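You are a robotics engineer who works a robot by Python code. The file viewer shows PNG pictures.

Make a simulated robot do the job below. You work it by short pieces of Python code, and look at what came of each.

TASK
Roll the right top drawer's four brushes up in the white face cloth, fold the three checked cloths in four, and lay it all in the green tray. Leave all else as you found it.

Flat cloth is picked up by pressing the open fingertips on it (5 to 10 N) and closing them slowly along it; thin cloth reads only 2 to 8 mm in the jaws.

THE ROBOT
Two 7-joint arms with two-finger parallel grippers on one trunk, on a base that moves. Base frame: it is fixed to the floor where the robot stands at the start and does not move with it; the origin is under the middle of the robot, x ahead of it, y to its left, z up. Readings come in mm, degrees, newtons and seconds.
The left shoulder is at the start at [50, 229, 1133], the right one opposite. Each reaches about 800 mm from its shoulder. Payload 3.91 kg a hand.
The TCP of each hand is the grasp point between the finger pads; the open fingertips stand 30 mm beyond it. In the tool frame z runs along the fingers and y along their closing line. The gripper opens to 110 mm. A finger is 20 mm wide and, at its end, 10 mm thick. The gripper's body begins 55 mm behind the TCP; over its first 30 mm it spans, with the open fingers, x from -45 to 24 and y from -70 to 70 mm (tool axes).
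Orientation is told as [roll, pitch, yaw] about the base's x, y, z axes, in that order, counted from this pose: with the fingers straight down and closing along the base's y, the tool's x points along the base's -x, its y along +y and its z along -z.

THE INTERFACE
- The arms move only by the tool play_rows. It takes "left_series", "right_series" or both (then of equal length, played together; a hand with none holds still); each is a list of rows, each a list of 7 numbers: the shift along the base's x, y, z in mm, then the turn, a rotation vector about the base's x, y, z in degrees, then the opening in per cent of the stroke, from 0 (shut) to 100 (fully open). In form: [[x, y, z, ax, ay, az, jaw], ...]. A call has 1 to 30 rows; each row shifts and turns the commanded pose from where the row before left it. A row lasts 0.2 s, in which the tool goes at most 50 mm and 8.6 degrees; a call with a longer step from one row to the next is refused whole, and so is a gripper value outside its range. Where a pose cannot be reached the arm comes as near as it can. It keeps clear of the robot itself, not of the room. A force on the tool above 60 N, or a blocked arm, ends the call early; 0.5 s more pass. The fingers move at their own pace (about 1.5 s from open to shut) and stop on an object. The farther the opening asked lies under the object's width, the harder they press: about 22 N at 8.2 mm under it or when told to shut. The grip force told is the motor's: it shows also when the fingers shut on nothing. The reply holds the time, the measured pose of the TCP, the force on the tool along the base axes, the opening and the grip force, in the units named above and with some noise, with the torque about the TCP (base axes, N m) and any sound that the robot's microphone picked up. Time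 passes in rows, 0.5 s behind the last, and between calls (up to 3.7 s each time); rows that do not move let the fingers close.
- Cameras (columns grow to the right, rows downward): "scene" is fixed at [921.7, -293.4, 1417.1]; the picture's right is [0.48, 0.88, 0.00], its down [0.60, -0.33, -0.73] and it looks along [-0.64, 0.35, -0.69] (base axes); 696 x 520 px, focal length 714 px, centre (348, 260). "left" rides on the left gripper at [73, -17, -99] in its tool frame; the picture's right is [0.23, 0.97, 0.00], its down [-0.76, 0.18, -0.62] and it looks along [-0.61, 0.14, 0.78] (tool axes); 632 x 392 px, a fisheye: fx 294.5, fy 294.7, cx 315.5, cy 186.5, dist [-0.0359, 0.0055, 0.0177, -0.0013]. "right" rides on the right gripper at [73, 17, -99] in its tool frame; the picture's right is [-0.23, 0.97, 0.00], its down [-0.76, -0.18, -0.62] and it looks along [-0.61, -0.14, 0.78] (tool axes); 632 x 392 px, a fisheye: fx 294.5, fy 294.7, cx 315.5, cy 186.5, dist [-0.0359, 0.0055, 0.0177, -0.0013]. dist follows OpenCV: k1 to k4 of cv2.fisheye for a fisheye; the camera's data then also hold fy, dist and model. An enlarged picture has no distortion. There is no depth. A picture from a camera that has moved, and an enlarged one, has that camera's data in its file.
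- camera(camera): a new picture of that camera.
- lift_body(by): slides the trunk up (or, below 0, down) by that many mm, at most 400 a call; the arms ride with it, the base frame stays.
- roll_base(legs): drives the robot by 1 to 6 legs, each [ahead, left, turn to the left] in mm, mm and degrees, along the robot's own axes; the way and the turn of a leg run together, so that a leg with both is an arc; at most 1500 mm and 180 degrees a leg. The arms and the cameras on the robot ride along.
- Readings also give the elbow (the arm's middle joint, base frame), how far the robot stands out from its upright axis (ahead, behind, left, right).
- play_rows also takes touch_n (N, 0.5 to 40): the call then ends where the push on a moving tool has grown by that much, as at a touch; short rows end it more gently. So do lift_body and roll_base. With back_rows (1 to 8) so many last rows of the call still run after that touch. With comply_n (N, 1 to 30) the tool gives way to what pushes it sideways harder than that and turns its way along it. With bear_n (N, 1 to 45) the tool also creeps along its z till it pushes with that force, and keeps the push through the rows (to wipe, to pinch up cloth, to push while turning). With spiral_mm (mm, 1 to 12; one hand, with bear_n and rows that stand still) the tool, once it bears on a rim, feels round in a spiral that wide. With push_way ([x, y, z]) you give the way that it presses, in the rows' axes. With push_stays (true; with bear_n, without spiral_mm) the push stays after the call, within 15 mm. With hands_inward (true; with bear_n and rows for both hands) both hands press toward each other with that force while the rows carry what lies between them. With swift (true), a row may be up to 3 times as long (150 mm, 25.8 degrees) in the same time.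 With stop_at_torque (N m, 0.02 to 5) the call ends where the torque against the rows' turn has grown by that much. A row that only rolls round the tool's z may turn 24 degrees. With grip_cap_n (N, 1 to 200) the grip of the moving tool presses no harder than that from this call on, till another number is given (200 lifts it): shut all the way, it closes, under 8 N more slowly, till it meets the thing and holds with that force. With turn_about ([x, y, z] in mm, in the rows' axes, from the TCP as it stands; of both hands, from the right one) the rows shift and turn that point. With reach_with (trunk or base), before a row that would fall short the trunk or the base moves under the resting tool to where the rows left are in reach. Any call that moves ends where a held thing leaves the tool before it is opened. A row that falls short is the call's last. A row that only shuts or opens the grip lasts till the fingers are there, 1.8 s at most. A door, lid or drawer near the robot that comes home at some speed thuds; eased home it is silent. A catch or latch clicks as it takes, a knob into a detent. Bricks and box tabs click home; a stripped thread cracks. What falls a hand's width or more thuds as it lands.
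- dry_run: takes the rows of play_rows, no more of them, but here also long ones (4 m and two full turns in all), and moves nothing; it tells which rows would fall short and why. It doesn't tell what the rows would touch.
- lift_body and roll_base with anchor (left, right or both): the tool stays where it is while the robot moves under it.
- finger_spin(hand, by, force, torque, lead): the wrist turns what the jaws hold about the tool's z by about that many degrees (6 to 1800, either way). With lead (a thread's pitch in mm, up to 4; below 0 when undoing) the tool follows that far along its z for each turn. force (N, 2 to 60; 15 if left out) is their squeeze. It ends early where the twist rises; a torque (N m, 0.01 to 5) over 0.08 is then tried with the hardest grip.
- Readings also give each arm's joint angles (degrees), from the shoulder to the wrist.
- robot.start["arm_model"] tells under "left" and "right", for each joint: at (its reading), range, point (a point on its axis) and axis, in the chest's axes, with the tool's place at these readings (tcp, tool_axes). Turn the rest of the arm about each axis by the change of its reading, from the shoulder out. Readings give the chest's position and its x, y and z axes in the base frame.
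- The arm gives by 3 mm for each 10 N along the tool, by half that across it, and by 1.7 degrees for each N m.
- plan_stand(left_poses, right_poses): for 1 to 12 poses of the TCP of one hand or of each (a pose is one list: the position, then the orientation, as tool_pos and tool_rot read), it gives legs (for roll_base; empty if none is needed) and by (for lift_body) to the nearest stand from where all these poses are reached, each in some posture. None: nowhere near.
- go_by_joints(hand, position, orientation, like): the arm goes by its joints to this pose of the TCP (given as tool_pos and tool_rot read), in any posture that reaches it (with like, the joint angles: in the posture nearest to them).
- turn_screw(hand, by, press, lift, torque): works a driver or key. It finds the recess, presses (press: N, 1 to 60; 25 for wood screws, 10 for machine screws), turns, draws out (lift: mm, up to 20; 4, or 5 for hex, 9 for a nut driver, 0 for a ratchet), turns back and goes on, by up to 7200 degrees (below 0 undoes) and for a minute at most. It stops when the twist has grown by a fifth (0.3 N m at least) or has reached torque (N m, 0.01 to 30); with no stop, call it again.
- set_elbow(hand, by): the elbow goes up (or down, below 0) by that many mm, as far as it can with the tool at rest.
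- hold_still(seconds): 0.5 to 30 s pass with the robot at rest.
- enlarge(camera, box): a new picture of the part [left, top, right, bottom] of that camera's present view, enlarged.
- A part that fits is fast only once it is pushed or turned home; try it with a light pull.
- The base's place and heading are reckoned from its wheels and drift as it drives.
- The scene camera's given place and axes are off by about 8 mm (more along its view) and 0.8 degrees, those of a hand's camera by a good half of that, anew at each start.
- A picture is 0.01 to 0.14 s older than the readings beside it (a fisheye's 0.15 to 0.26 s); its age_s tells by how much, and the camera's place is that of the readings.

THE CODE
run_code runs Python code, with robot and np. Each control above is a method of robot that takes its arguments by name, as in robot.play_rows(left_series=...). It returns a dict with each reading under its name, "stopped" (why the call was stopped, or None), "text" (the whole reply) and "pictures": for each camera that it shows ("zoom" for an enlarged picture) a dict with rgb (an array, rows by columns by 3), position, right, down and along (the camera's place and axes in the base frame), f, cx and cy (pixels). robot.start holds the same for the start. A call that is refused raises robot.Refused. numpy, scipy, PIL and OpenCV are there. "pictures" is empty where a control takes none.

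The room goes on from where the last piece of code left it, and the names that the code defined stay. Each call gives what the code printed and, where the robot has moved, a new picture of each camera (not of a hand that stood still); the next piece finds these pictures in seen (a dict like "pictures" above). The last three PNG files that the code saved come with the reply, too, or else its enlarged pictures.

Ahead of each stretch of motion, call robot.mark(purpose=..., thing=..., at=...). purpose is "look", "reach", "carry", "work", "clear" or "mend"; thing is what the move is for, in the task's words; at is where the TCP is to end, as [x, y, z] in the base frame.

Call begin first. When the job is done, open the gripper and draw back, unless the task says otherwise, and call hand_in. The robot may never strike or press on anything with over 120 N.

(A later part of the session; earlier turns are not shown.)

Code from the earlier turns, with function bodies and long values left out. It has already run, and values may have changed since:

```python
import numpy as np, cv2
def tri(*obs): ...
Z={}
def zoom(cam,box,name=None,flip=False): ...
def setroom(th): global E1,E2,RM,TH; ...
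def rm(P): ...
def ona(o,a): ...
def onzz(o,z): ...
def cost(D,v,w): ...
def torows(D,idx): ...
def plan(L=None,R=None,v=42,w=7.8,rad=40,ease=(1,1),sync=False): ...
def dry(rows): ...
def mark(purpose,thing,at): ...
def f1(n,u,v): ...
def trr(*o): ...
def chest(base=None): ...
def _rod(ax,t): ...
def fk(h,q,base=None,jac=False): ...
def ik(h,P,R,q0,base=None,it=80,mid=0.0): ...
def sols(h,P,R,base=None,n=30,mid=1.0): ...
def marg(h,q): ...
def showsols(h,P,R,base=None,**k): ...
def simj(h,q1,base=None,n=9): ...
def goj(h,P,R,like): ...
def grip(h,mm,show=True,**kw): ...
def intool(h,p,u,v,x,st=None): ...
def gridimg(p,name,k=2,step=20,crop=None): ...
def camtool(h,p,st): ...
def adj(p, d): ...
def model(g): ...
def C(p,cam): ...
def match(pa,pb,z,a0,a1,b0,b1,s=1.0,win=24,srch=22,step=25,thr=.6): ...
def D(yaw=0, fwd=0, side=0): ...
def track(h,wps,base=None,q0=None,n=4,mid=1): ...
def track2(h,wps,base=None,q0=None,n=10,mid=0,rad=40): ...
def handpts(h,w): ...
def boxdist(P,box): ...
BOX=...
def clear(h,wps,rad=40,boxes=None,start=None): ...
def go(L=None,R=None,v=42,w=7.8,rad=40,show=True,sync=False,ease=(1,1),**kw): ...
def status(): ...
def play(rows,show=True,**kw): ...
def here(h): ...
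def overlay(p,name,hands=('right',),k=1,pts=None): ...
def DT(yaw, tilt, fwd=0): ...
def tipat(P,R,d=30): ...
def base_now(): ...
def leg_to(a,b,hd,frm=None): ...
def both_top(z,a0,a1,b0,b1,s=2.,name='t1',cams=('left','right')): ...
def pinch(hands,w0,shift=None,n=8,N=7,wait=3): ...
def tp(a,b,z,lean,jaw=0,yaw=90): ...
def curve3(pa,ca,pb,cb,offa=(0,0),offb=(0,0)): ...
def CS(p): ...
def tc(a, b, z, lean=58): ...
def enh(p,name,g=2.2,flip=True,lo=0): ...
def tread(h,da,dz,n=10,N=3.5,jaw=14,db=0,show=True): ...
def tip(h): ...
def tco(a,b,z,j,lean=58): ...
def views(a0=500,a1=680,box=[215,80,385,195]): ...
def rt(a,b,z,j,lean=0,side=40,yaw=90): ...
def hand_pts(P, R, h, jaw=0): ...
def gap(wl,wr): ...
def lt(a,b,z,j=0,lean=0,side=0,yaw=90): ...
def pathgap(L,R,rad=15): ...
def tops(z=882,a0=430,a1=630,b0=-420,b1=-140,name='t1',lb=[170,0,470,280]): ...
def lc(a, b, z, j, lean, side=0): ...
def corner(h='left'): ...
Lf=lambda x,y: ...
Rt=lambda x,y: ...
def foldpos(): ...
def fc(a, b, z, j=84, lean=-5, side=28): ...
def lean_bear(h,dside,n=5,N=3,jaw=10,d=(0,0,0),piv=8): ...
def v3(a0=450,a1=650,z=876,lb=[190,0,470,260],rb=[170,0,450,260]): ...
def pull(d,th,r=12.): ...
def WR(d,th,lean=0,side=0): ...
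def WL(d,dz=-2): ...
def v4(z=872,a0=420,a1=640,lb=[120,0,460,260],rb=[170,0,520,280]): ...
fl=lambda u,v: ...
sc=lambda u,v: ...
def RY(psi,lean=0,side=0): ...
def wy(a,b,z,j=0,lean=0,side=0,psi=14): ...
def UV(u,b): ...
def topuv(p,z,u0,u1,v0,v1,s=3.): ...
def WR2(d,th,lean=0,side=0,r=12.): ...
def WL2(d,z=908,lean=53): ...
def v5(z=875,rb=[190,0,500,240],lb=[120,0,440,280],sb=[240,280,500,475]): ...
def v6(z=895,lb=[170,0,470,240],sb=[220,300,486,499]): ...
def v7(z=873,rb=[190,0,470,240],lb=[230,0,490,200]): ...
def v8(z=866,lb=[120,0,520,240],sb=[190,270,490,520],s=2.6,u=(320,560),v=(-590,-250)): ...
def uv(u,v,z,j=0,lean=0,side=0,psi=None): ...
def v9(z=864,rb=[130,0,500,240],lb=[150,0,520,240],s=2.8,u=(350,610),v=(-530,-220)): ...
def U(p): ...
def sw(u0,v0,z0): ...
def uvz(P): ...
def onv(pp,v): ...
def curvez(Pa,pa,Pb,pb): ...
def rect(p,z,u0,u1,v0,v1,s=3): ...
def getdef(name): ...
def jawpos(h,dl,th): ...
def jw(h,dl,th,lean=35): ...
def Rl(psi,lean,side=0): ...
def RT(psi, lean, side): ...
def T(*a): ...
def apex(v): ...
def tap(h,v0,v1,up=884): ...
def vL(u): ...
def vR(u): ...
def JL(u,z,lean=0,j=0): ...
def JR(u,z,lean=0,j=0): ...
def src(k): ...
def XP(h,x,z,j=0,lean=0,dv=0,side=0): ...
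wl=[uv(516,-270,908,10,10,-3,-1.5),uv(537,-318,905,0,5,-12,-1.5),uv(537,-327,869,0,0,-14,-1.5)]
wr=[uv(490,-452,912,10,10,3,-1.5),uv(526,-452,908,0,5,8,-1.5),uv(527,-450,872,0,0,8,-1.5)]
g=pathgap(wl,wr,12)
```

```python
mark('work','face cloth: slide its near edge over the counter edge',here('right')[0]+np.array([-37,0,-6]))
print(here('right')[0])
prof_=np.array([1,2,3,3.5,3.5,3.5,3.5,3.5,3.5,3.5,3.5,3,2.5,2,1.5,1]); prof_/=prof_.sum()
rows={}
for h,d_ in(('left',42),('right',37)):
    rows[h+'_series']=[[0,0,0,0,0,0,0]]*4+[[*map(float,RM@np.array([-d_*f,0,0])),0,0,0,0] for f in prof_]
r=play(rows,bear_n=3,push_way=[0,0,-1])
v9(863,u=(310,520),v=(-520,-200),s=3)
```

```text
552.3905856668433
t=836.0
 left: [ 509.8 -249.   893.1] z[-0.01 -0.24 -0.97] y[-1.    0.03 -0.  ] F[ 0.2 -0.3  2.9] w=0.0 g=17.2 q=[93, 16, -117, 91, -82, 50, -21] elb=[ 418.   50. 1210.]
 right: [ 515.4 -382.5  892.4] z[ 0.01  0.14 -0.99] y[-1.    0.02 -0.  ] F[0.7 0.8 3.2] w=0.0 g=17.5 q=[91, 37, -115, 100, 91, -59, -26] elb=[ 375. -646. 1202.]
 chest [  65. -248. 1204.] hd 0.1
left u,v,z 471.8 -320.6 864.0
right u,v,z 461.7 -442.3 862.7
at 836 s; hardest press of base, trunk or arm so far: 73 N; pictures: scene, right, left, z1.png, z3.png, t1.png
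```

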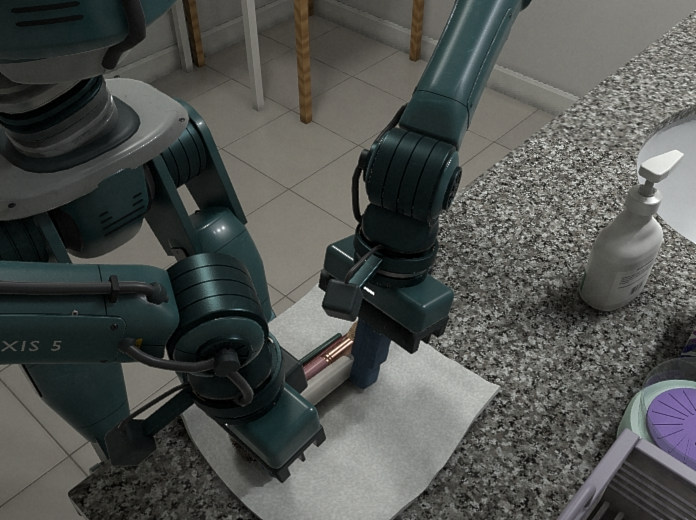

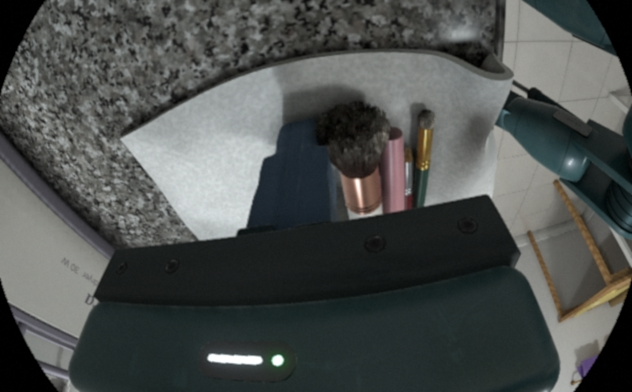

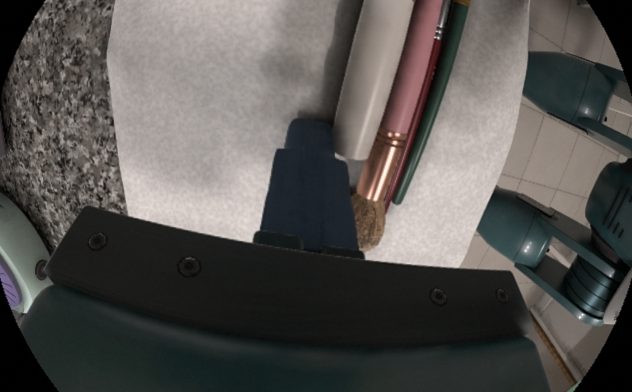

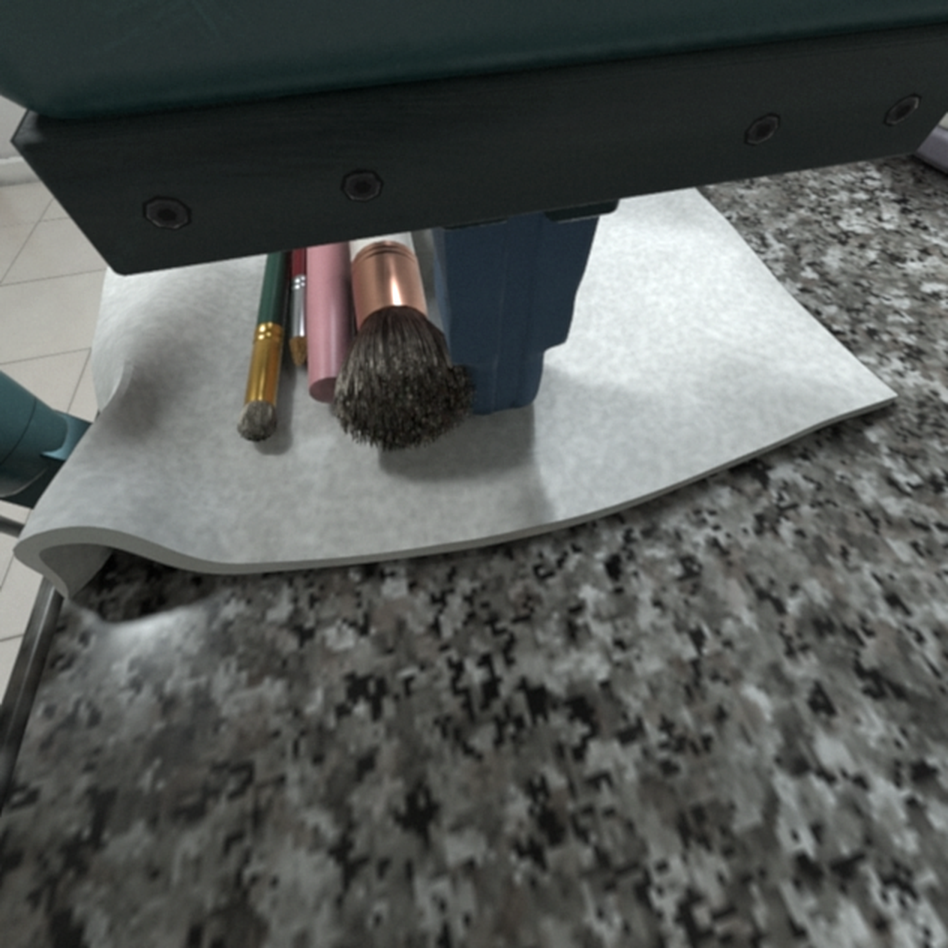

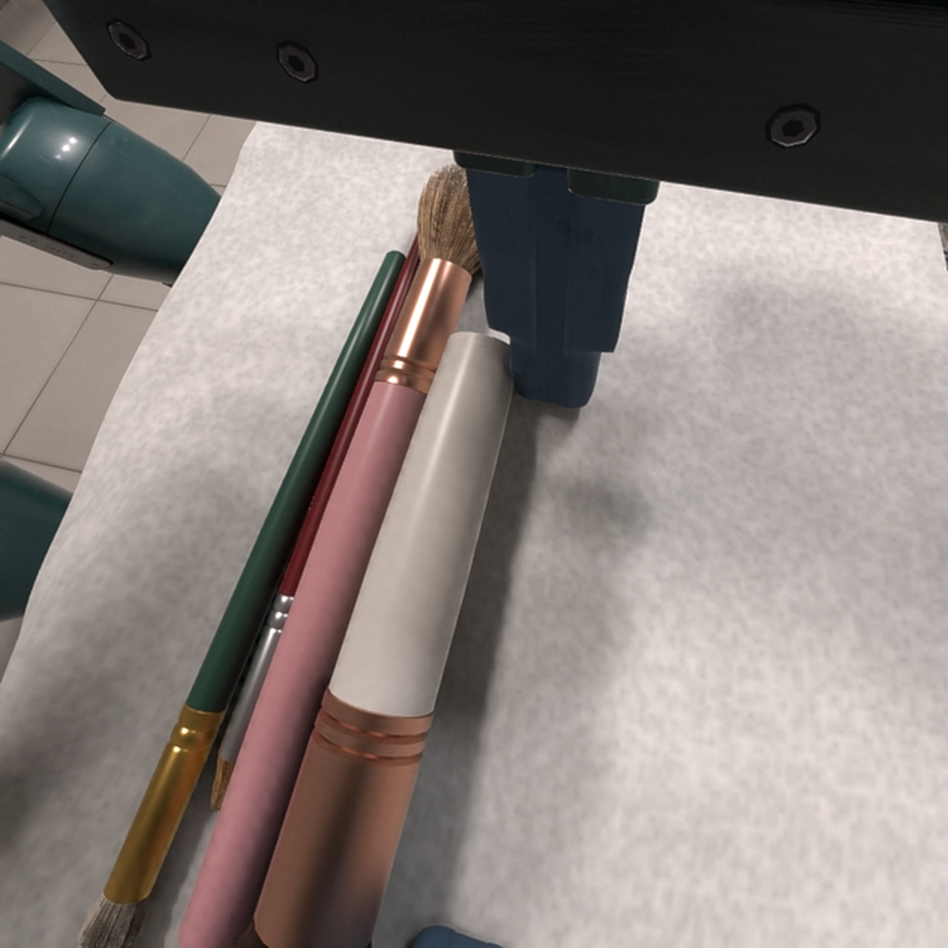

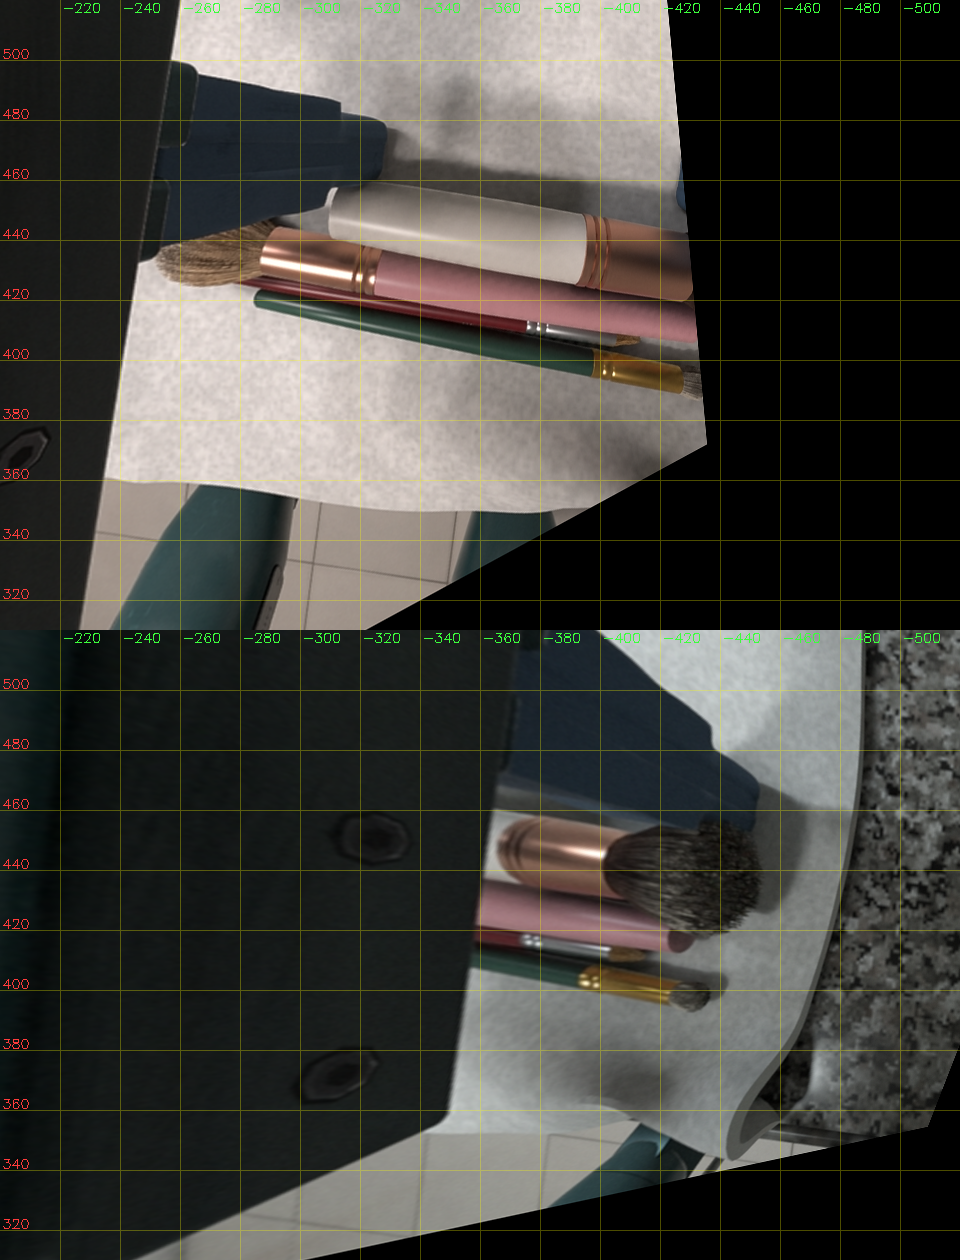

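```python
prof_=np.array([1,2,2.5,2.5,2,1.5,1]); prof_/=prof_.sum()
rows={}
for h,d_ in(('left',8),('right',12)):
    rows[h+'_series']=[[0,0,0,0,0,0,0]]*1+[[*map(float,RM@np.array([-d_*f,0,0])),0,0,0,0] for f in prof_]
r=play(rows,bear_n=3,push_way=[0,0,-1])
v9(863,rb=[200,0,560,240],u=(310,520),v=(-520,-200),s=3)
```

```text
t=837.9
 left: [ 502.2 -248.7  892.9] z[-0.01 -0.24 -0.97] y[-1.    0.03 -0.  ] F[ 0.2 -0.3  3. ] w=0.0 g=17.7 q=[93, 16, -118, 93, -83, 50, -19] elb=[ 417.   52. 1212.]
 right: [ 503.5 -382.3  892.6] z[ 0.01  0.14 -0.99] y[-1.    0.02 -0.  ] F[1.  0.5 3.3] w=0.0 g=17.6 q=[92, 38, -115, 103, 89, -59, -24] elb=[ 373. -651. 1203.]
 chest [  65. -248. 1204.] hd 0.1
left u,v,z 464.3 -319.3 863.8
right u,v,z 449.9 -440.7 862.9
at 838 s; hardest press of base, trunk or arm so far: 73 N; pictures: scene, right, left, z1.png, z3.png, t1.png
```

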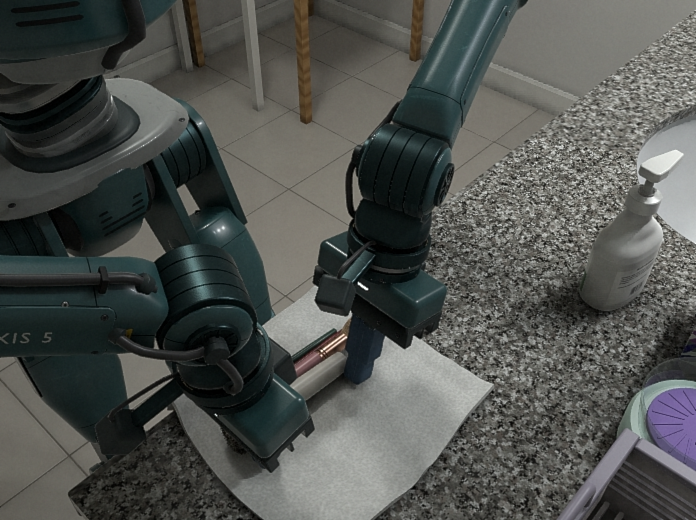

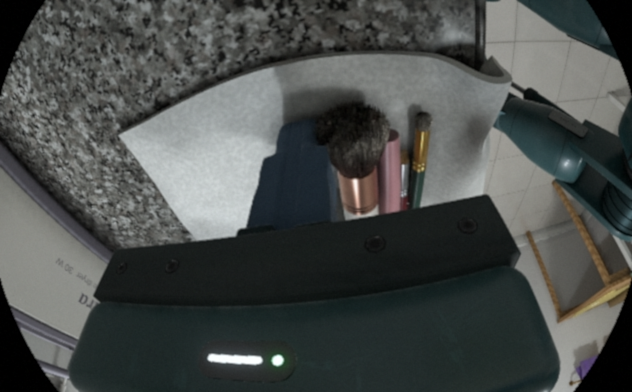

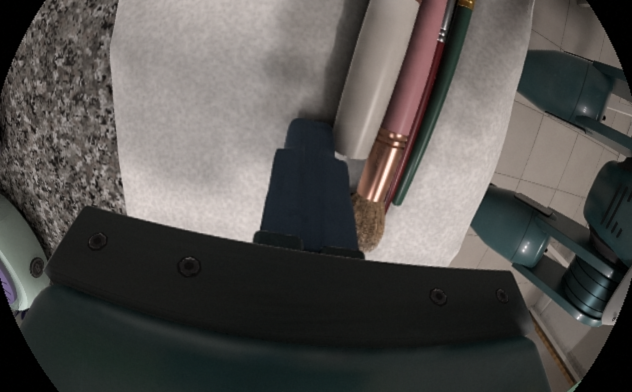

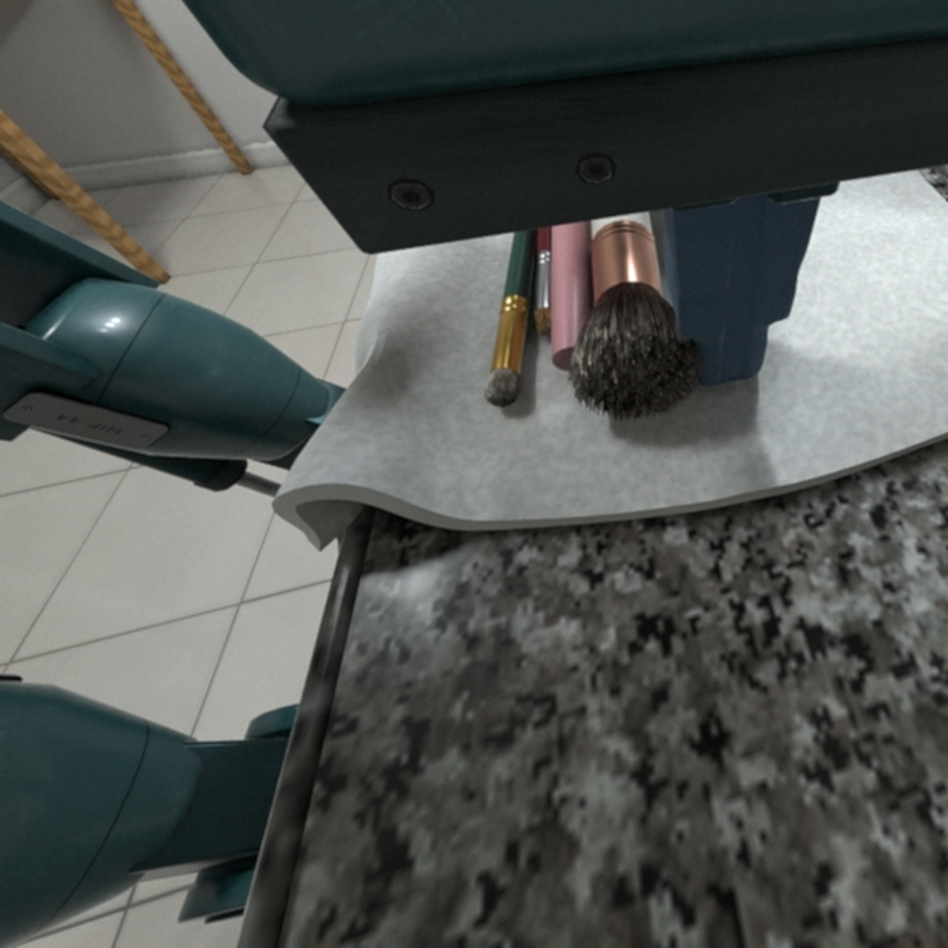

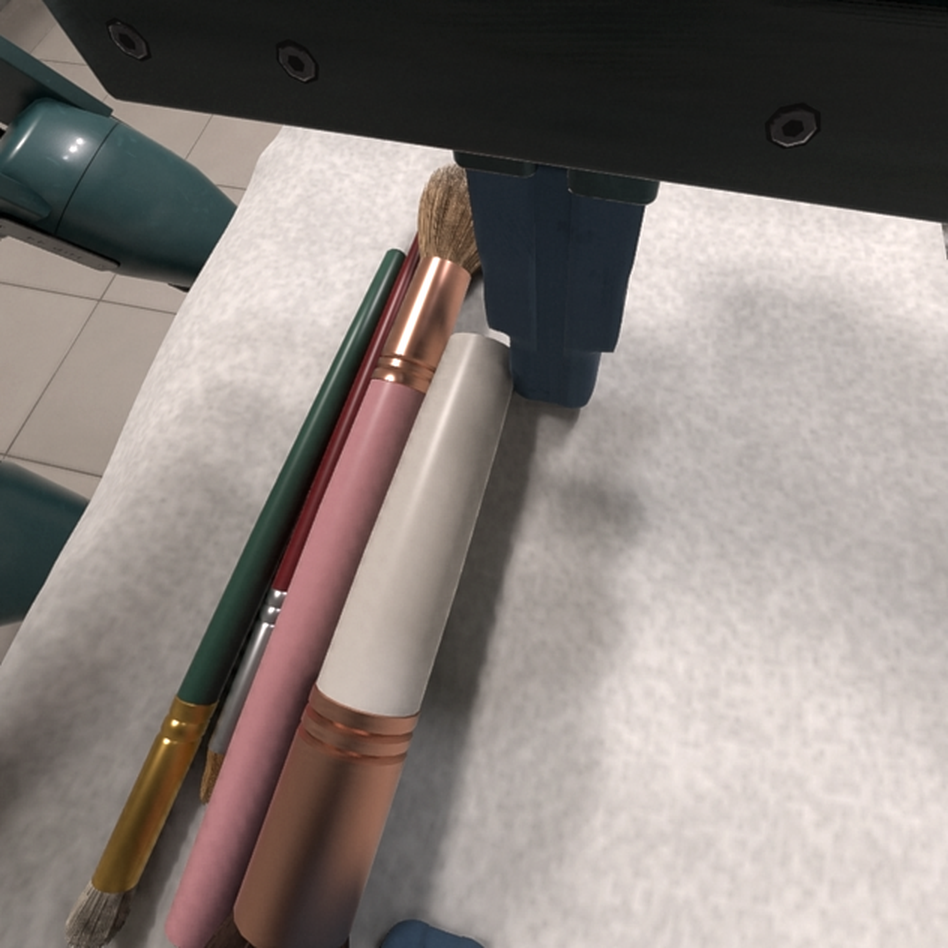

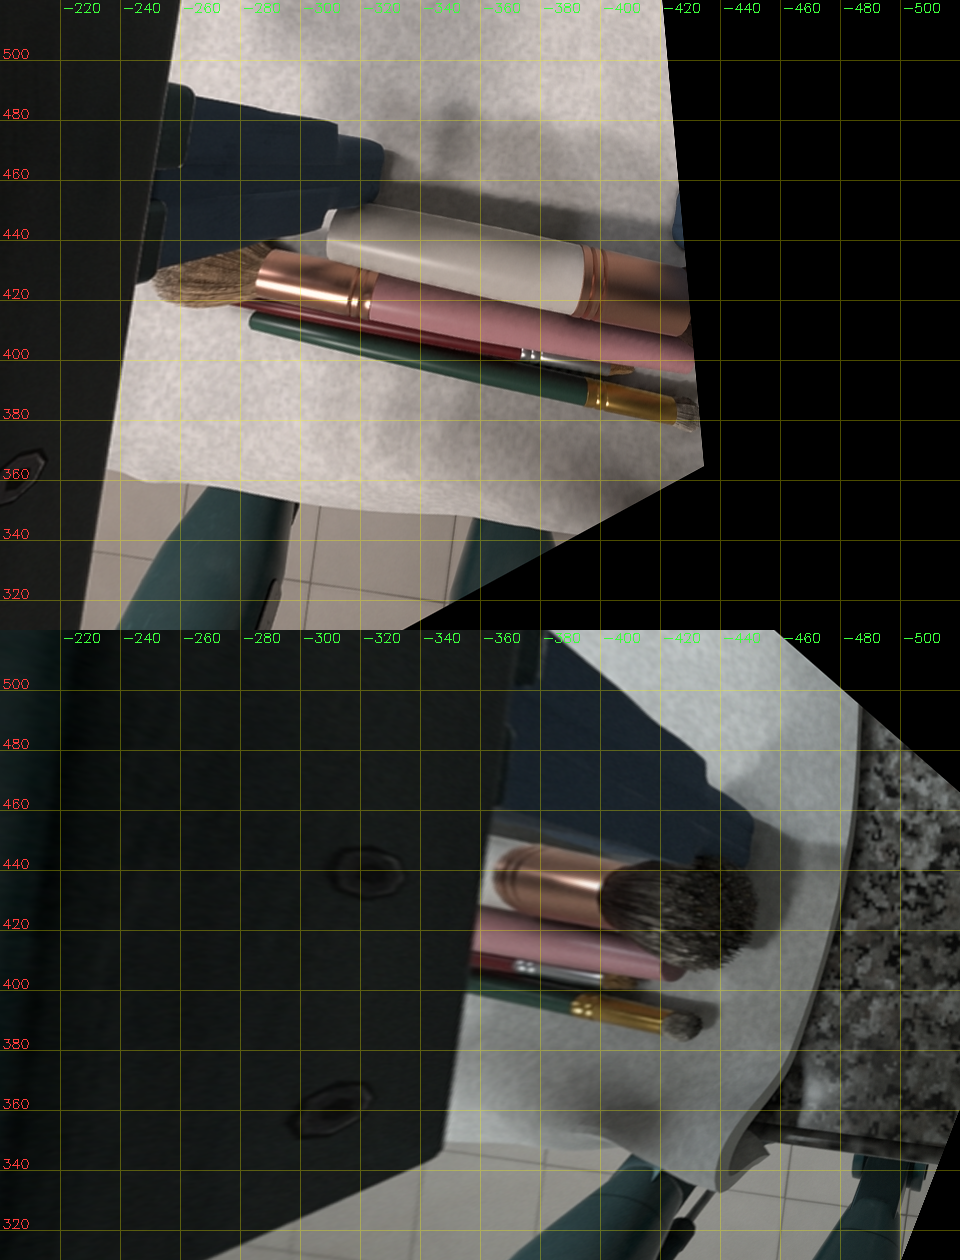

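```python
SD={'left':-6,'right':4}
def EP(h,a,b,z,j=0,lean=0,psi=-1.5,side=None):
    R=RT(psi,lean,SD[h] if side is None else side); return (tipat((a,b,z),R),R,j)
bL,bR=-186,-338
wl=[uv(470,-319,895,6,0,-14,-1.5),EP('left',450,-215,925,20,20),EP('left',385,bL,905,28,55),EP('left',368,bL,860,28,70)]
wr=[uv(456,-441,905,6,0,8,-1.5),EP('right',445,-358,930,20,20),EP('right',385,bR,905,28,55),EP('right',368,bR,860,28,70)]
g=pathgap(wl,wr,20); print(np.round(g))
wl2=wl+[EP('left',397,bL,858,0,70),EP('left',410,bL,890,0,35),EP('left',440,bL,912,0,-10),EP('left',470,bL,900,0,-45)]
wr2=wr+[EP('right',397,bR,858,0,70),EP('right',410,bR,890,0,35),EP('right',440,bR,912,0,-10),EP('right',470,bR,900,0,-45)]
print(np.round(pathgap(wl2,wr2,10)))
rows=plan(wl2,wr2,42,7.8,10,(1,1),True); d=dry(rows)
```

```text
[29. 28. 28. 28. 28. 28. 26. 25. 23. 22. 21. 23. 25. 26. 29. 30. 31. 31. 31. 31. 31.]
[29. 28. 28. 26. 23. 21. 25. 29. 31. 31. 31. 31. 31. 31. 31. 30. 30. 30. 30. 30. 30.]
29 rows: left hand would fall short: row 9, 10, 11, 29 (row 9: the arm would meet the robot's body; short by 6.0 mm and 2.0 degrees; another posture of the arm reaches the last pose; with reach_with the robot looks for a place from which the rows are in reach)
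right hand would fall short: row 9, 10, 11, 29 (row 9: the arm would meet the robot's body; short by 8.0 mm and 3.0 degrees; another posture of the arm reaches the last pose; with reach_with the robot looks for a place from which the rows are in reach)
at 838 s; hardest press of base, trunk or arm so far: 73 N; pictures: scene
```

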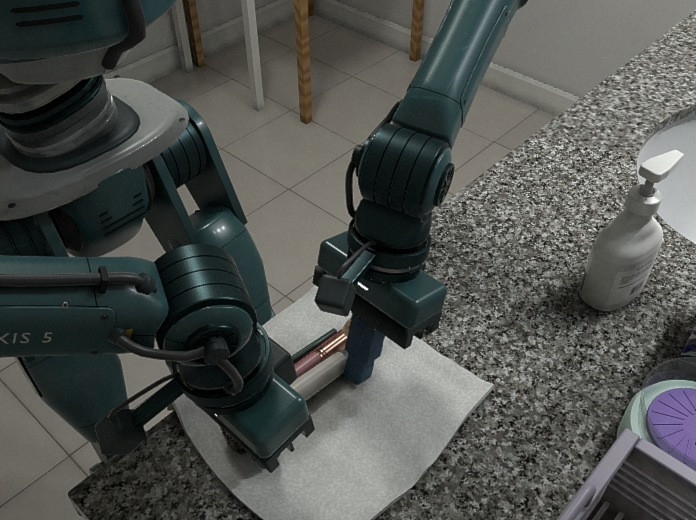

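```python
import io,contextlib
def q_dry(L,R,rad=10):
    rows=plan(L,R,42,7.8,rad,(1,1),True)
    with contextlib.redirect_stdout(io.StringIO()): d=dry(rows)
    return len(next(iter(rows.values()))),d['text'][:420]
for sd in(15,25,35):
  for ln in(55,70):
    SD={'left':-sd,'right':sd}
    wl=[uv(470,-319,895,6,0,-14,-1.5),EP('left',450,-215,925,20,10),EP('left',385,bL,900,28,ln-20),EP('left',372,bL,860,28,ln)]
    wr=[uv(456,-441,905,6,0,8,-1.5),EP('right',445,-358,930,20,10),EP('right',385,bR,900,28,ln-20),EP('right',372,bR,860,28,ln)]
    wl2=wl+[EP('left',397,bL,858,0,ln),EP('left',410,bL,890,0,25),EP('left',440,bL,912,0,-10),EP('left',470,bL,900,0,-48)]
    wr2=wr+[EP('right',397,bR,858,0,ln),EP('right',410,bR,890,0,25),EP('right',440,bR,912,0,-10),EP('right',470,bR,900,0,-48)]
    print(sd,ln,q_dry(wl2,wr2))
```

```text
15 55 (26, 'left hand would fall short: row 8, 9, 10 (row 8: joint 3, 4, 5 at its end (1 is at the shoulder); short by 11.0 mm and 4.0 degrees; another posture of the arm reaches the last pose; with reach_with the robot looks for a place from which the rows are in reach)\nright hand would fall short: row 7, 8 (row 7: joint 4 at its end (1 is at the shoulder); short by 16.0 mm and 5.0 degrees; another posture of the arm reaches th')
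15 70 (30, 'left hand would fall short: row 9, 10, 11, 12, 28, 29, 30 (row 9: joint 3, 4, 5 at its end (1 is at the shoulder); short by 18.0 mm and 8.0 degrees; another posture of the arm reaches the last pose; with reach_with the robot looks for a place from which the rows are in reach)\nright hand would fall short: row 8, 9 (row 8: joint 4 at its end (1 is at the shoulder); short by 16.0 mm and 7.0 degrees; another posture of t')
25 55 (26, 'left hand would fall short: row 8, 9, 10, 11 (row 8: joint 4, 5 at its end (1 is at the shoulder); short by 10.0 mm and 3.0 degrees; another posture of the arm reaches the last pose; with reach_with the robot looks for a place from which the rows are in reach)\nright hand would fall short: row 8 (row 8: joint 4 at its end (1 is at the shoulder); short by 21.0 mm and 7.0 degrees; another posture of the arm reaches the ')
25 70 (30, 'left hand would fall short: row 9, 10, 11, 12, 13, 28, 29, 30 (row 9: joint 4, 5 at its end (1 is at the shoulder); short by 18.0 mm and 8.0 degrees; another posture of the arm reaches the last pose; with reach_with the robot looks for a place from which the rows are in reach)\nright hand would fall short: row 8, 9, 10 (row 8: joint 4 at its end (1 is at the shoulder); short by 9.0 mm and 4.0 degrees; another posture ')
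35 55 (28, 'every row is in reach')
35 70 (31, 'every row is in reach')
at 838 s; hardest press of base, trunk or arm so far: 73 N; pictures: scene
```

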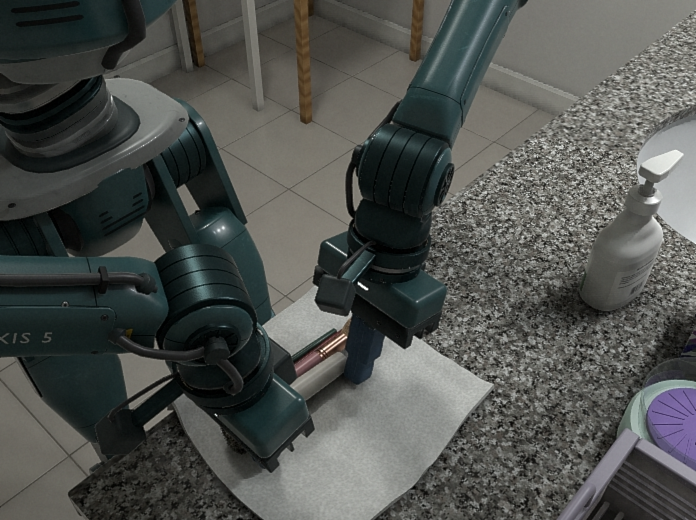

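```python
print(BOX)
SD={'left':-35,'right':35}; bL,bR=-235,-335
wl=[uv(470,-319,893,6,0,-16,-1.5),EP('left',450,-240,920,20,10),EP('left',385,bL,900,34,50),EP('left',366,bL,856,34,72)]
wr=[uv(458,-441,905,6,0,10,-1.5),EP('right',445,-358,930,20,10),EP('right',385,bR,900,34,50),EP('right',366,bR,856,34,72)]
wl2=wl+[EP('left',397,bL,855,0,72),EP('left',405,bL,885,0,25),EP('left',435,bL,910,0,-10),EP('left',465,bL,898,0,-48)]
wr2=wr+[EP('right',397,bR,855,0,72),EP('right',405,bR,885,0,25),EP('right',435,bR,910,0,-10),EP('right',465,bR,898,0,-48)]
print(q_dry(wl2,wr2)); print(np.round(pathgap(wl2,wr2,10)))
for h,w in(('left',wl2),('right',wr2)):
    Q,E=track2(h,w,rad=10); print(h,Q[-1].round(0),np.round(E.max(0),1) if E.ndim>1 else E.max())
    print([rm(x).round(0) for x in fk(h,Q[-1])[2]])
```

```text
{'panel': [(55, 75), (-502, 3), (630, 818)], 'wfront': [(75, 88), (-475, -18), (660, 772)], 'wright': [(75, 520), (-475, -461), (660, 772)], 'wleft': [(75, 520), (-32, -18), (660, 772)], 'counter': [(409, 960), (-520, 1500), (815, 857)], 'basket': [(715, 900), (-480, -170), (857, 1020)], 'soap': [(590, 660), (-40, 45), (857, 1030)]}
(32, "left hand would fall short: row 5, 6, 7, 8, 9 (row 5: the arm would meet the robot's body; short by 6.0 mm and 3.0 degrees; another posture of the arm reaches the last pose; with reach_with the robot looks for a place from which the rows are in reach)")
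[ 29.  32.  34.  54.  90. 101.  95.  87.  84.  84.  84.  84.  84.  84.  84.  84.  84.  84.  84.  84.  84.]
left [ 41.   7. -32.  67. -96. 114. -31.] 36.783903829469025
[array([ 115.,  -83., 1204.]), array([ 114.,  -19., 1204.]), array([ 175.,   -7., 1135.]), array([330.,  11., 983.]), array([422., -24., 982.]), array([ 602., -112., 1019.]), array([ 568., -143.,  988.])]
right [  79.   33. -108.   73.  146.  -79.  -51.] 6.34695582337842
[array([ 115., -412., 1205.]), array([ 115., -477., 1205.]), array([ 192., -527., 1190.]), array([ 380., -629., 1148.]), array([ 458., -587., 1107.]), array([ 596., -465., 1019.]), array([ 563., -432.,  988.])]
at 838 s; hardest press of base, trunk or arm so far: 73 N; pictures: scene
```

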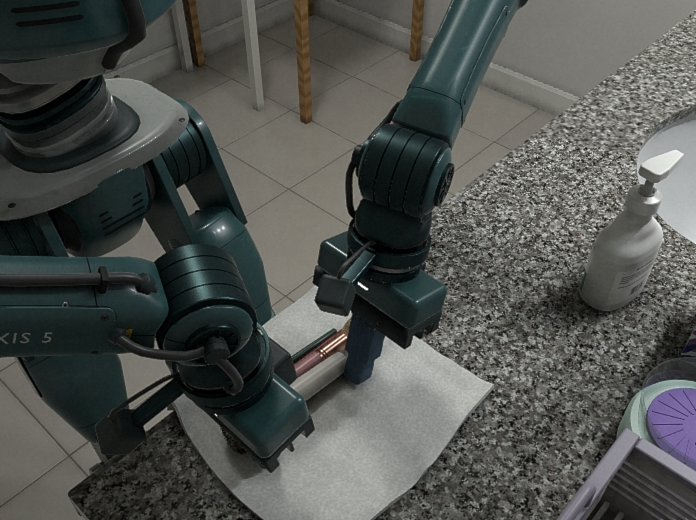

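```python
for bL,sl in((-235,-42),(-235,-48),(-220,-35),(-220,-42),(-205,-35)):
    SD={'left':sl,'right':35}; bR=-335
    wl=[uv(470,-319,893,6,0,-16,-1.5),EP('left',450,bL+10,920,20,5),EP('left',380,bL,895,34,35),EP('left',368,bL,856,34,70)]
    wr=[uv(458,-441,905,6,0,10,-1.5),EP('right',445,-358,930,20,5),EP('right',380,bR,895,34,35),EP('right',368,bR,856,34,70)]
    wl2=wl+[EP('left',397,bL,855,0,70),EP('left',405,bL,885,0,25),EP('left',435,bL,910,0,-10),EP('left',465,bL,898,0,-48)]
    wr2=wr+[EP('right',397,bR,855,0,70),EP('right',405,bR,885,0,25),EP('right',435,bR,910,0,-10),EP('right',465,bR,898,0,-48)]
    print(bL,sl,q_dry(wl2,wr2))
    clear('left',wl2,10,{k:BOX[k] for k in('counter','soap','basket')}); clear('right',wr2,10,{k:BOX[k] for k in('counter','soap','basket')})
```

```text
-235 -42 (32, 'every row is in reach')
{'counter': (3, 524), 'soap': (6, 800)}
{'counter': (5, 532)}
-235 -48 (33, 'every row is in reach')
{'counter': (3, 528), 'soap': (-9, 800)}
{'counter': (5, 532)}
-220 -35 (32, "left hand would fall short: row 6, 7, 8 (row 6: the arm would meet the robot's body; short by 17.0 mm and 11.0 degrees; another posture of the arm reaches the last pose; with reach_with the robot looks for a place from which the rows are in reach)")
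{'counter': (4, 0), 'soap': (1, 800)}
{'counter': (5, 532)}
-220 -42 (32, 'every row is in reach')
{'counter': (3, 524), 'soap': (-9, 784)}
{'counter': (5, 532)}
-205 -35 (32, "left hand would fall short: row 7 (row 7: the arm would meet the robot's body; short by 14.0 mm and 10.0 degrees; another posture of the arm reaches the last pose; with reach_with the robot looks for a place from which the rows are in reach)")
{'counter': (4, 0), 'soap': (-11, 800)}
{'counter': (5, 532)}
at 838 s; hardest press of base, trunk or arm so far: 73 N; pictures: scene
```

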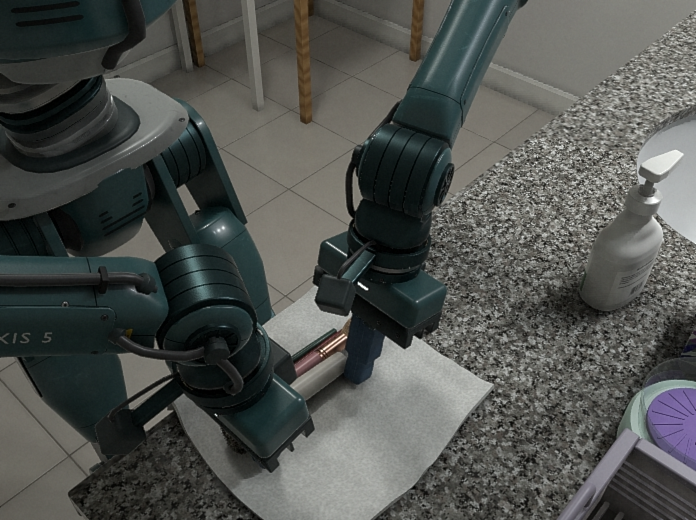

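```python
SD={'left':-42,'right':35}; bL,bR=-237,-335
wl=[uv(472,-319,893,6,0,-16,-1.5),EP('left',450,bL+10,920,20,5),EP('left',378,bL,897,34,35),EP('left',366,bL,858,34,70)]
wr=[uv(460,-441,905,6,0,10,-1.5),EP('right',445,-358,930,20,5),EP('right',378,bR,897,34,35),EP('right',366,bR,858,34,70)]
g=pathgap(wl,wr,14); assert min(g)>20,g
mark('reach','face cloth: near edge',EP('right',395,bR,855,0,70)[0])
r=go(L=wl,R=wr,v=28,w=7.5,rad=14,sync=True)
enh(zoom('right',[130,0,500,260],'z1'),'z1',1.3,True); enh(zoom('left',[130,0,500,260],'z3'),'z3',1.1,True); zoom('scene',[130,230,460,480],'z2')
```

```text
NOT PLAYED 16 rows: left hand would fall short: row 16 (row 16: the arm would meet the robot's body; short by 4.0 mm and 3.0 degrees; another posture of the arm reaches the last pose; with reach_with the robot looks for a place from which the rows are in reach)

Traceback (most recent call last):
  File "code427", line 6, in <module>
    r=go(L=wl,R=wr,v=28,w=7.5,rad=14,sync=True)
  File "code39", line 7, in go
    if 'every row' not in d['text']: print('NOT PLAYED',f.getvalue()); raise RuntimeError('out of reach')
                                                                       ^^^^^^^^^^^^^^^^^^^^^^^^^^^^^^^^^^
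RuntimeError: out of reach
at 838 s; hardest press of base, trunk or arm so far: 73 N; pictures: scene
```

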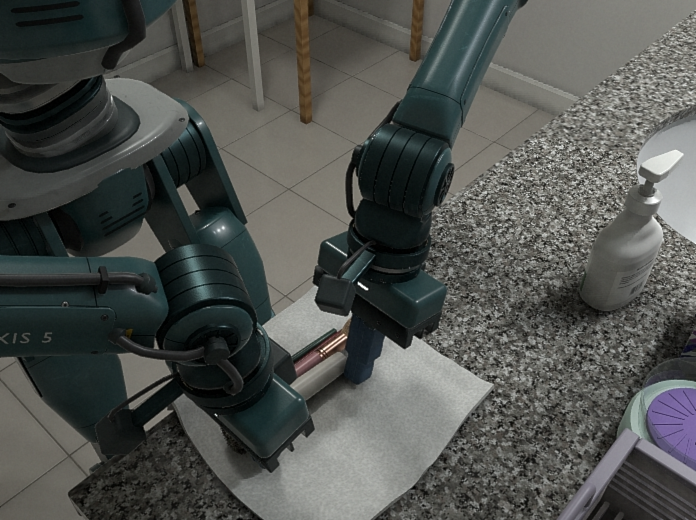

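```python
SD={'left':-43,'right':35}; bL,bR=-235,-335
wl=[uv(472,-319,893,6,0,-16,-1.5),EP('left',450,bL+10,920,20,5),EP('left',380,bL,897,34,35),EP('left',372,bL,858,34,68)]
wr=[uv(460,-441,905,6,0,10,-1.5),EP('right',445,-358,930,20,5),EP('right',378,bR,897,34,35),EP('right',368,bR,858,34,70)]
g=pathgap(wl,wr,14); assert min(g)>20,g
r=go(L=wl,R=wr,v=28,w=7.5,rad=14,sync=True)
enh(zoom('right',[130,0,500,260],'z1'),'z1',1.3,True); enh(zoom('left',[130,0,500,260],'z3'),'z3',1.1,True); zoom('scene',[130,230,460,480],'z2')
```

```text
t=842.0
 left: [ 351.6 -213.5  865. ] z[ 0.66 -0.7  -0.27] y[-0.37  0.01 -0.93] F[-0.9  0.1  0.8] w=33.0 g=0.0 q=[-26, 30, -35, 126, -164, 13, -84] elb=[ 10. 126. 949.]
 right: [ 344.6 -352.1  865.7] z[ 0.78  0.55 -0.29] y[-0.35  0.01 -0.94] F[ 0.8 -0.3 -0.3] w=33.2 g=0.0 q=[33, 58, -109, 130, -67, -55, 27] elb=[ 208. -729. 1048.]
 chest [  65. -248. 1203.] hd 0.1
at 842 s; hardest press of base, trunk or arm so far: 73 N; pictures: scene, right, left, z1.png, z3.png, z2.png
```

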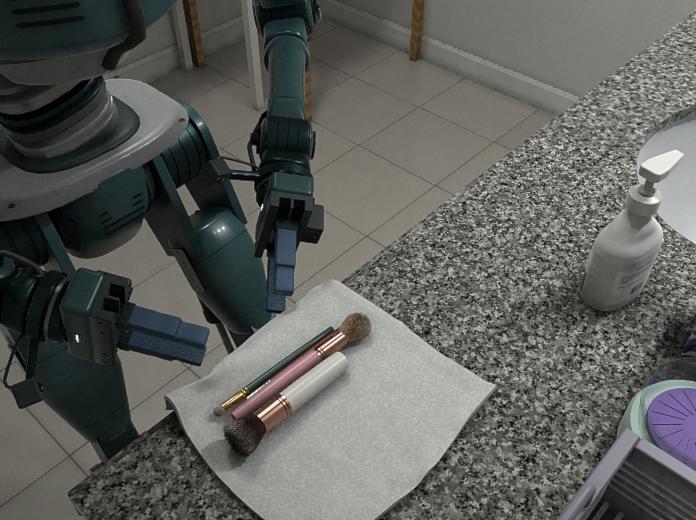

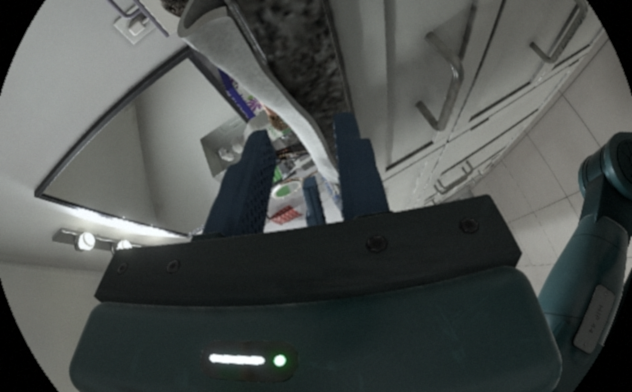

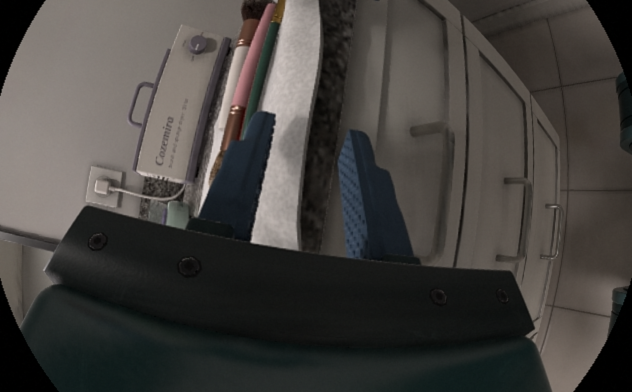

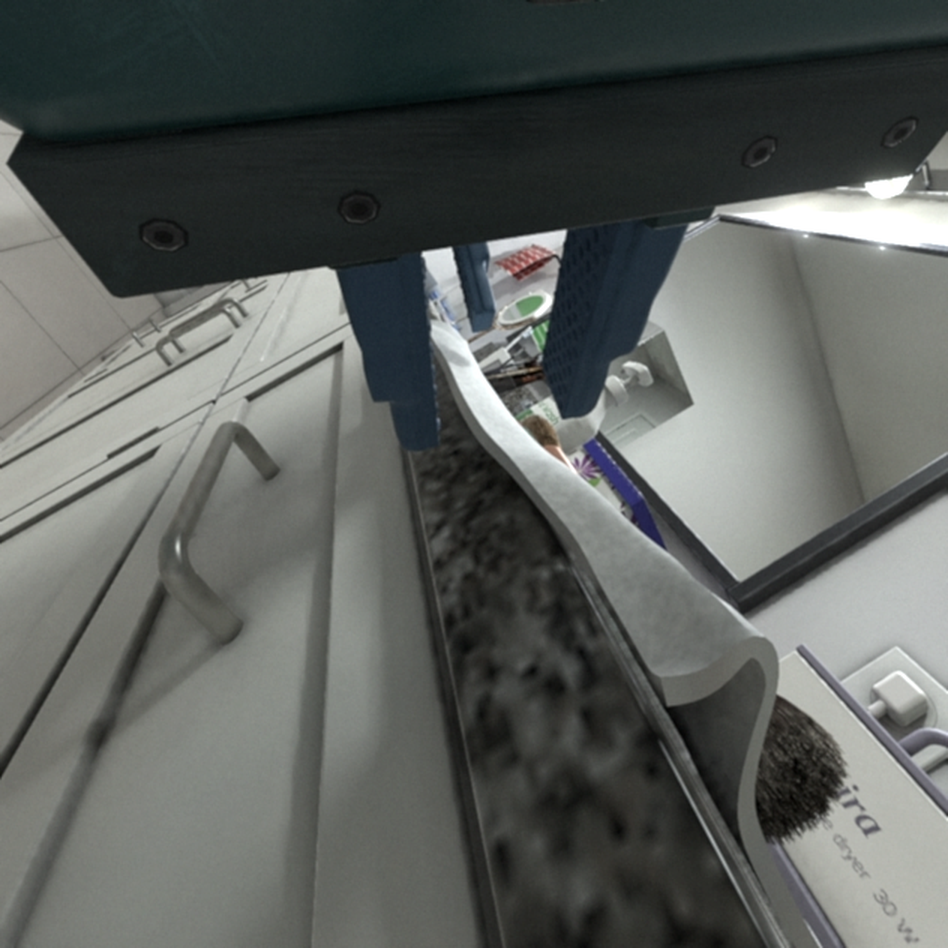

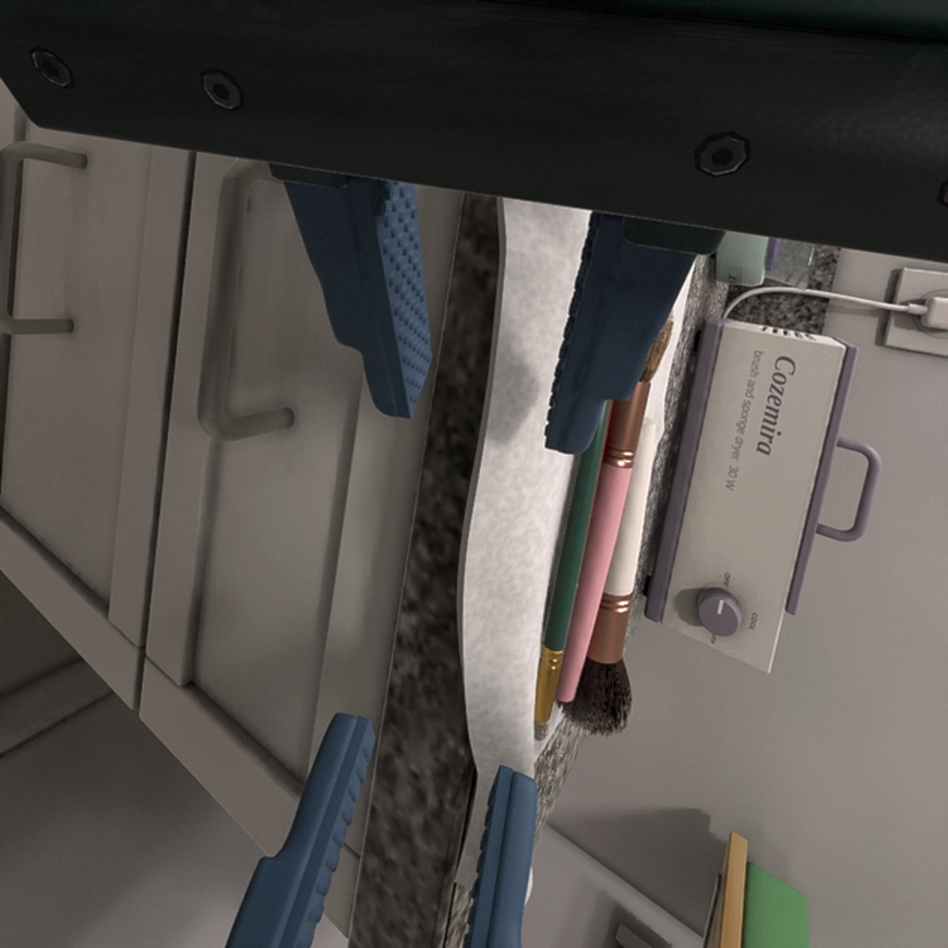

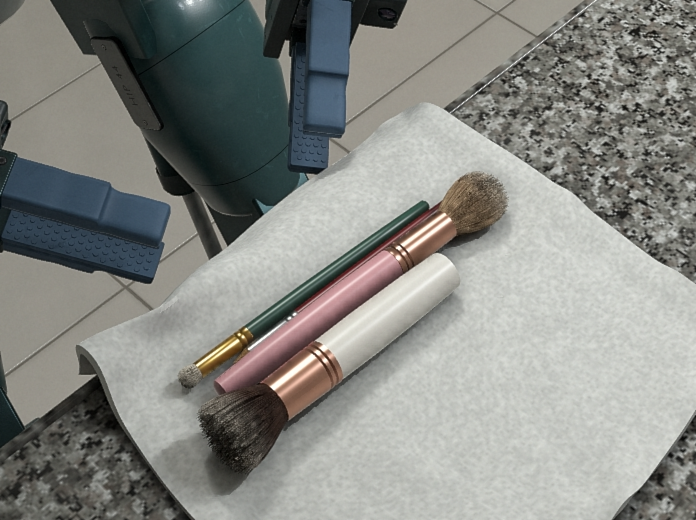

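```python
pr=C(Z['z1'],'right'); pl=C(Z['z3'],'left')
A_=np.array([(502,200),(502,260),(498,340),(486,410),(473,470),(464,540),(461,600),(464,680),(471,740),(481,775)],float)
B_=np.array([(432,335),(437,345),(452,385),(470,420),(495,450),(530,485),(562,530),(585,575),(620,630),(660,685)],float)
def dens(A,n=20): 
    t=np.linspace(0,len(A)-1,(len(A)-1)*n+1); return np.c_[np.interp(t,range(len(A)),A[:,0]),np.interp(t,range(len(A)),A[:,1])]
Bd=dens(B_)
for a_ in A_:
    es=[]
    for b_ in Bd:
        X,e=tri((pl,*fl(*a_)),(pr,*fl(*b_))); es.append((e[0],rm(X).round(1),b_.round()))
    es.sort(key=lambda x:x[0]); print(a_,es[0],[ona((pl,*fl(*a_)),x).round(0) for x in (385,395)])
print(tip('left'),tip('right'))
# counter front top edge in right cam
for px in[(640,668),(720,820),(780,940)]: print(onzz((pr,*fl(*px)),859),ona((pr,*fl(*px)),407))
for px in[(415,470),(450,680),(490,930)]: print(ona((pr,*fl(*px)),407))
```

```text
[502. 200.] (2.1, array([ 395.6, -178.5,  841.5]), array([432., 335.])) [array([ 385., -180.,  845.]), array([ 395., -178.,  839.])]
[502. 260.] (0.0, array([ 391.9, -196.4,  844.2]), array([433., 338.])) [array([ 385., -196.,  848.]), array([ 395., -196.,  843.])]
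[498. 340.] (0.1, array([ 398.8, -221.5,  843.7]), array([444., 365.])) [array([ 385., -219.,  851.]), array([ 395., -221.,  846.])]
[486. 410.] (0.0, array([ 398.4, -244.5,  843.7]), array([451., 383.])) [array([ 385., -240.,  850.]), array([ 395., -243.,  845.])]
[473. 470.] (0.0, array([ 394.3, -263.3,  844.7]), array([456., 392.])) [array([ 385., -259.,  849.]), array([ 395., -264.,  844.])]
[464. 540.] (0.0, array([ 393.3, -286.1,  845.9]), array([466., 413.])) [array([ 385., -281.,  850.]), array([ 395., -287.,  845.])]
[461. 600.] (0.0, array([ 393.3, -305.6,  848.3]), array([482., 435.])) [array([ 385., -299.,  852.]), array([ 395., -307.,  848.])]
[464. 680.] (0.0, array([ 394.3, -331.5,  853.5]), array([516., 471.])) [array([ 385., -323.,  858.]), array([ 395., -332.,  853.])]
[471. 740.] (0.0, array([ 399.4, -354.7,  857.3]), array([559., 526.])) [array([ 385., -340.,  863.]), array([ 395., -350.,  859.])]
[481. 775.] (0.0, array([ 411.9, -377.9,  858.2]), array([616., 624.])) [array([ 385., -348.,  868.]), array([ 395., -359.,  864.])]
[ 371.6 -234.4  856.9] [ 368.  -335.5  857.1]
[ 370.7 -416.6  859. ] [ 407.  -392.6  858.3]
[ 363.8 -437.8  859. ] [ 407.  -419.3  858.1]
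[ 351.3 -450.1  859. ] [ 407.  -432.9  857.7]
[ 407.  -281.4  815.9]
[ 407.  -372.5  816.4]
[ 407.  -416.3  816.3]
at 842 s; hardest press of base, trunk or arm so far: 73 N; pictures: none, as the robot has not moved
```

```python
def LF(h,a,b,z,j,lean):
    n_=np.array([np.cos(np.radians(lean)),np.sin(np.radians(lean))]); return EP(h,a+j/2*n_[0],b,z+j/2*n_[1],j,lean)
wl=[LF('left',378,-232,835,34,70),LF('left',397.5,-238,835,34,70)]
wr=[LF('right',376,-332,843,34,70),LF('right',398,-324,843,34,70)]
g=pathgap(wl,wr,6); assert min(g)>20,g
r=go(L=wl,R=wr,v=10,rad=6,sync=True,touch_n=4)
def v10():
    enh(zoom('right',[220,30,420,230],'z1'),'z1',1.3,True); enh(zoom('left',[220,30,420,230],'z3'),'z3',1.1,True); zoom('scene',[130,230,460,480],'z2')
    print(tip('left').round(1),tip('right').round(1))
v10()
```

```text
t=844.2 STOP: stopped in row 6 (left hand): the force on the tool changed by as much as was asked; the commanded pose now lies on the row's line, as far along as the tool got
 left: [ 377.6 -215.   858.8] z[ 0.67 -0.7  -0.26] y[-0.34  0.02 -0.94] F[-2.   0.8  0.7] w=33.2 g=0.3 q=[-21, 28, -35, 122, -155, 13, -93] elb=[ 29. 119. 938.]
 right: [ 373.4 -343.2  867.8] z[ 0.79  0.55 -0.28] y[-0.34  0.01 -0.94] F[ 0.8 -0.4 -0.5] w=33.2 g=0.0 q=[36, 56, -106, 128, -62, -53, 26] elb=[ 222. -722. 1045.]
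 chest [  65. -248. 1203.] hd 0.1
[ 397.6 -236.   851.1] [ 397.  -326.6  859.4]
at 846 s; hardest press of base, trunk or arm so far: 73 N; pictures: scene, right, left, z1.png, z3.png, z2.png
```

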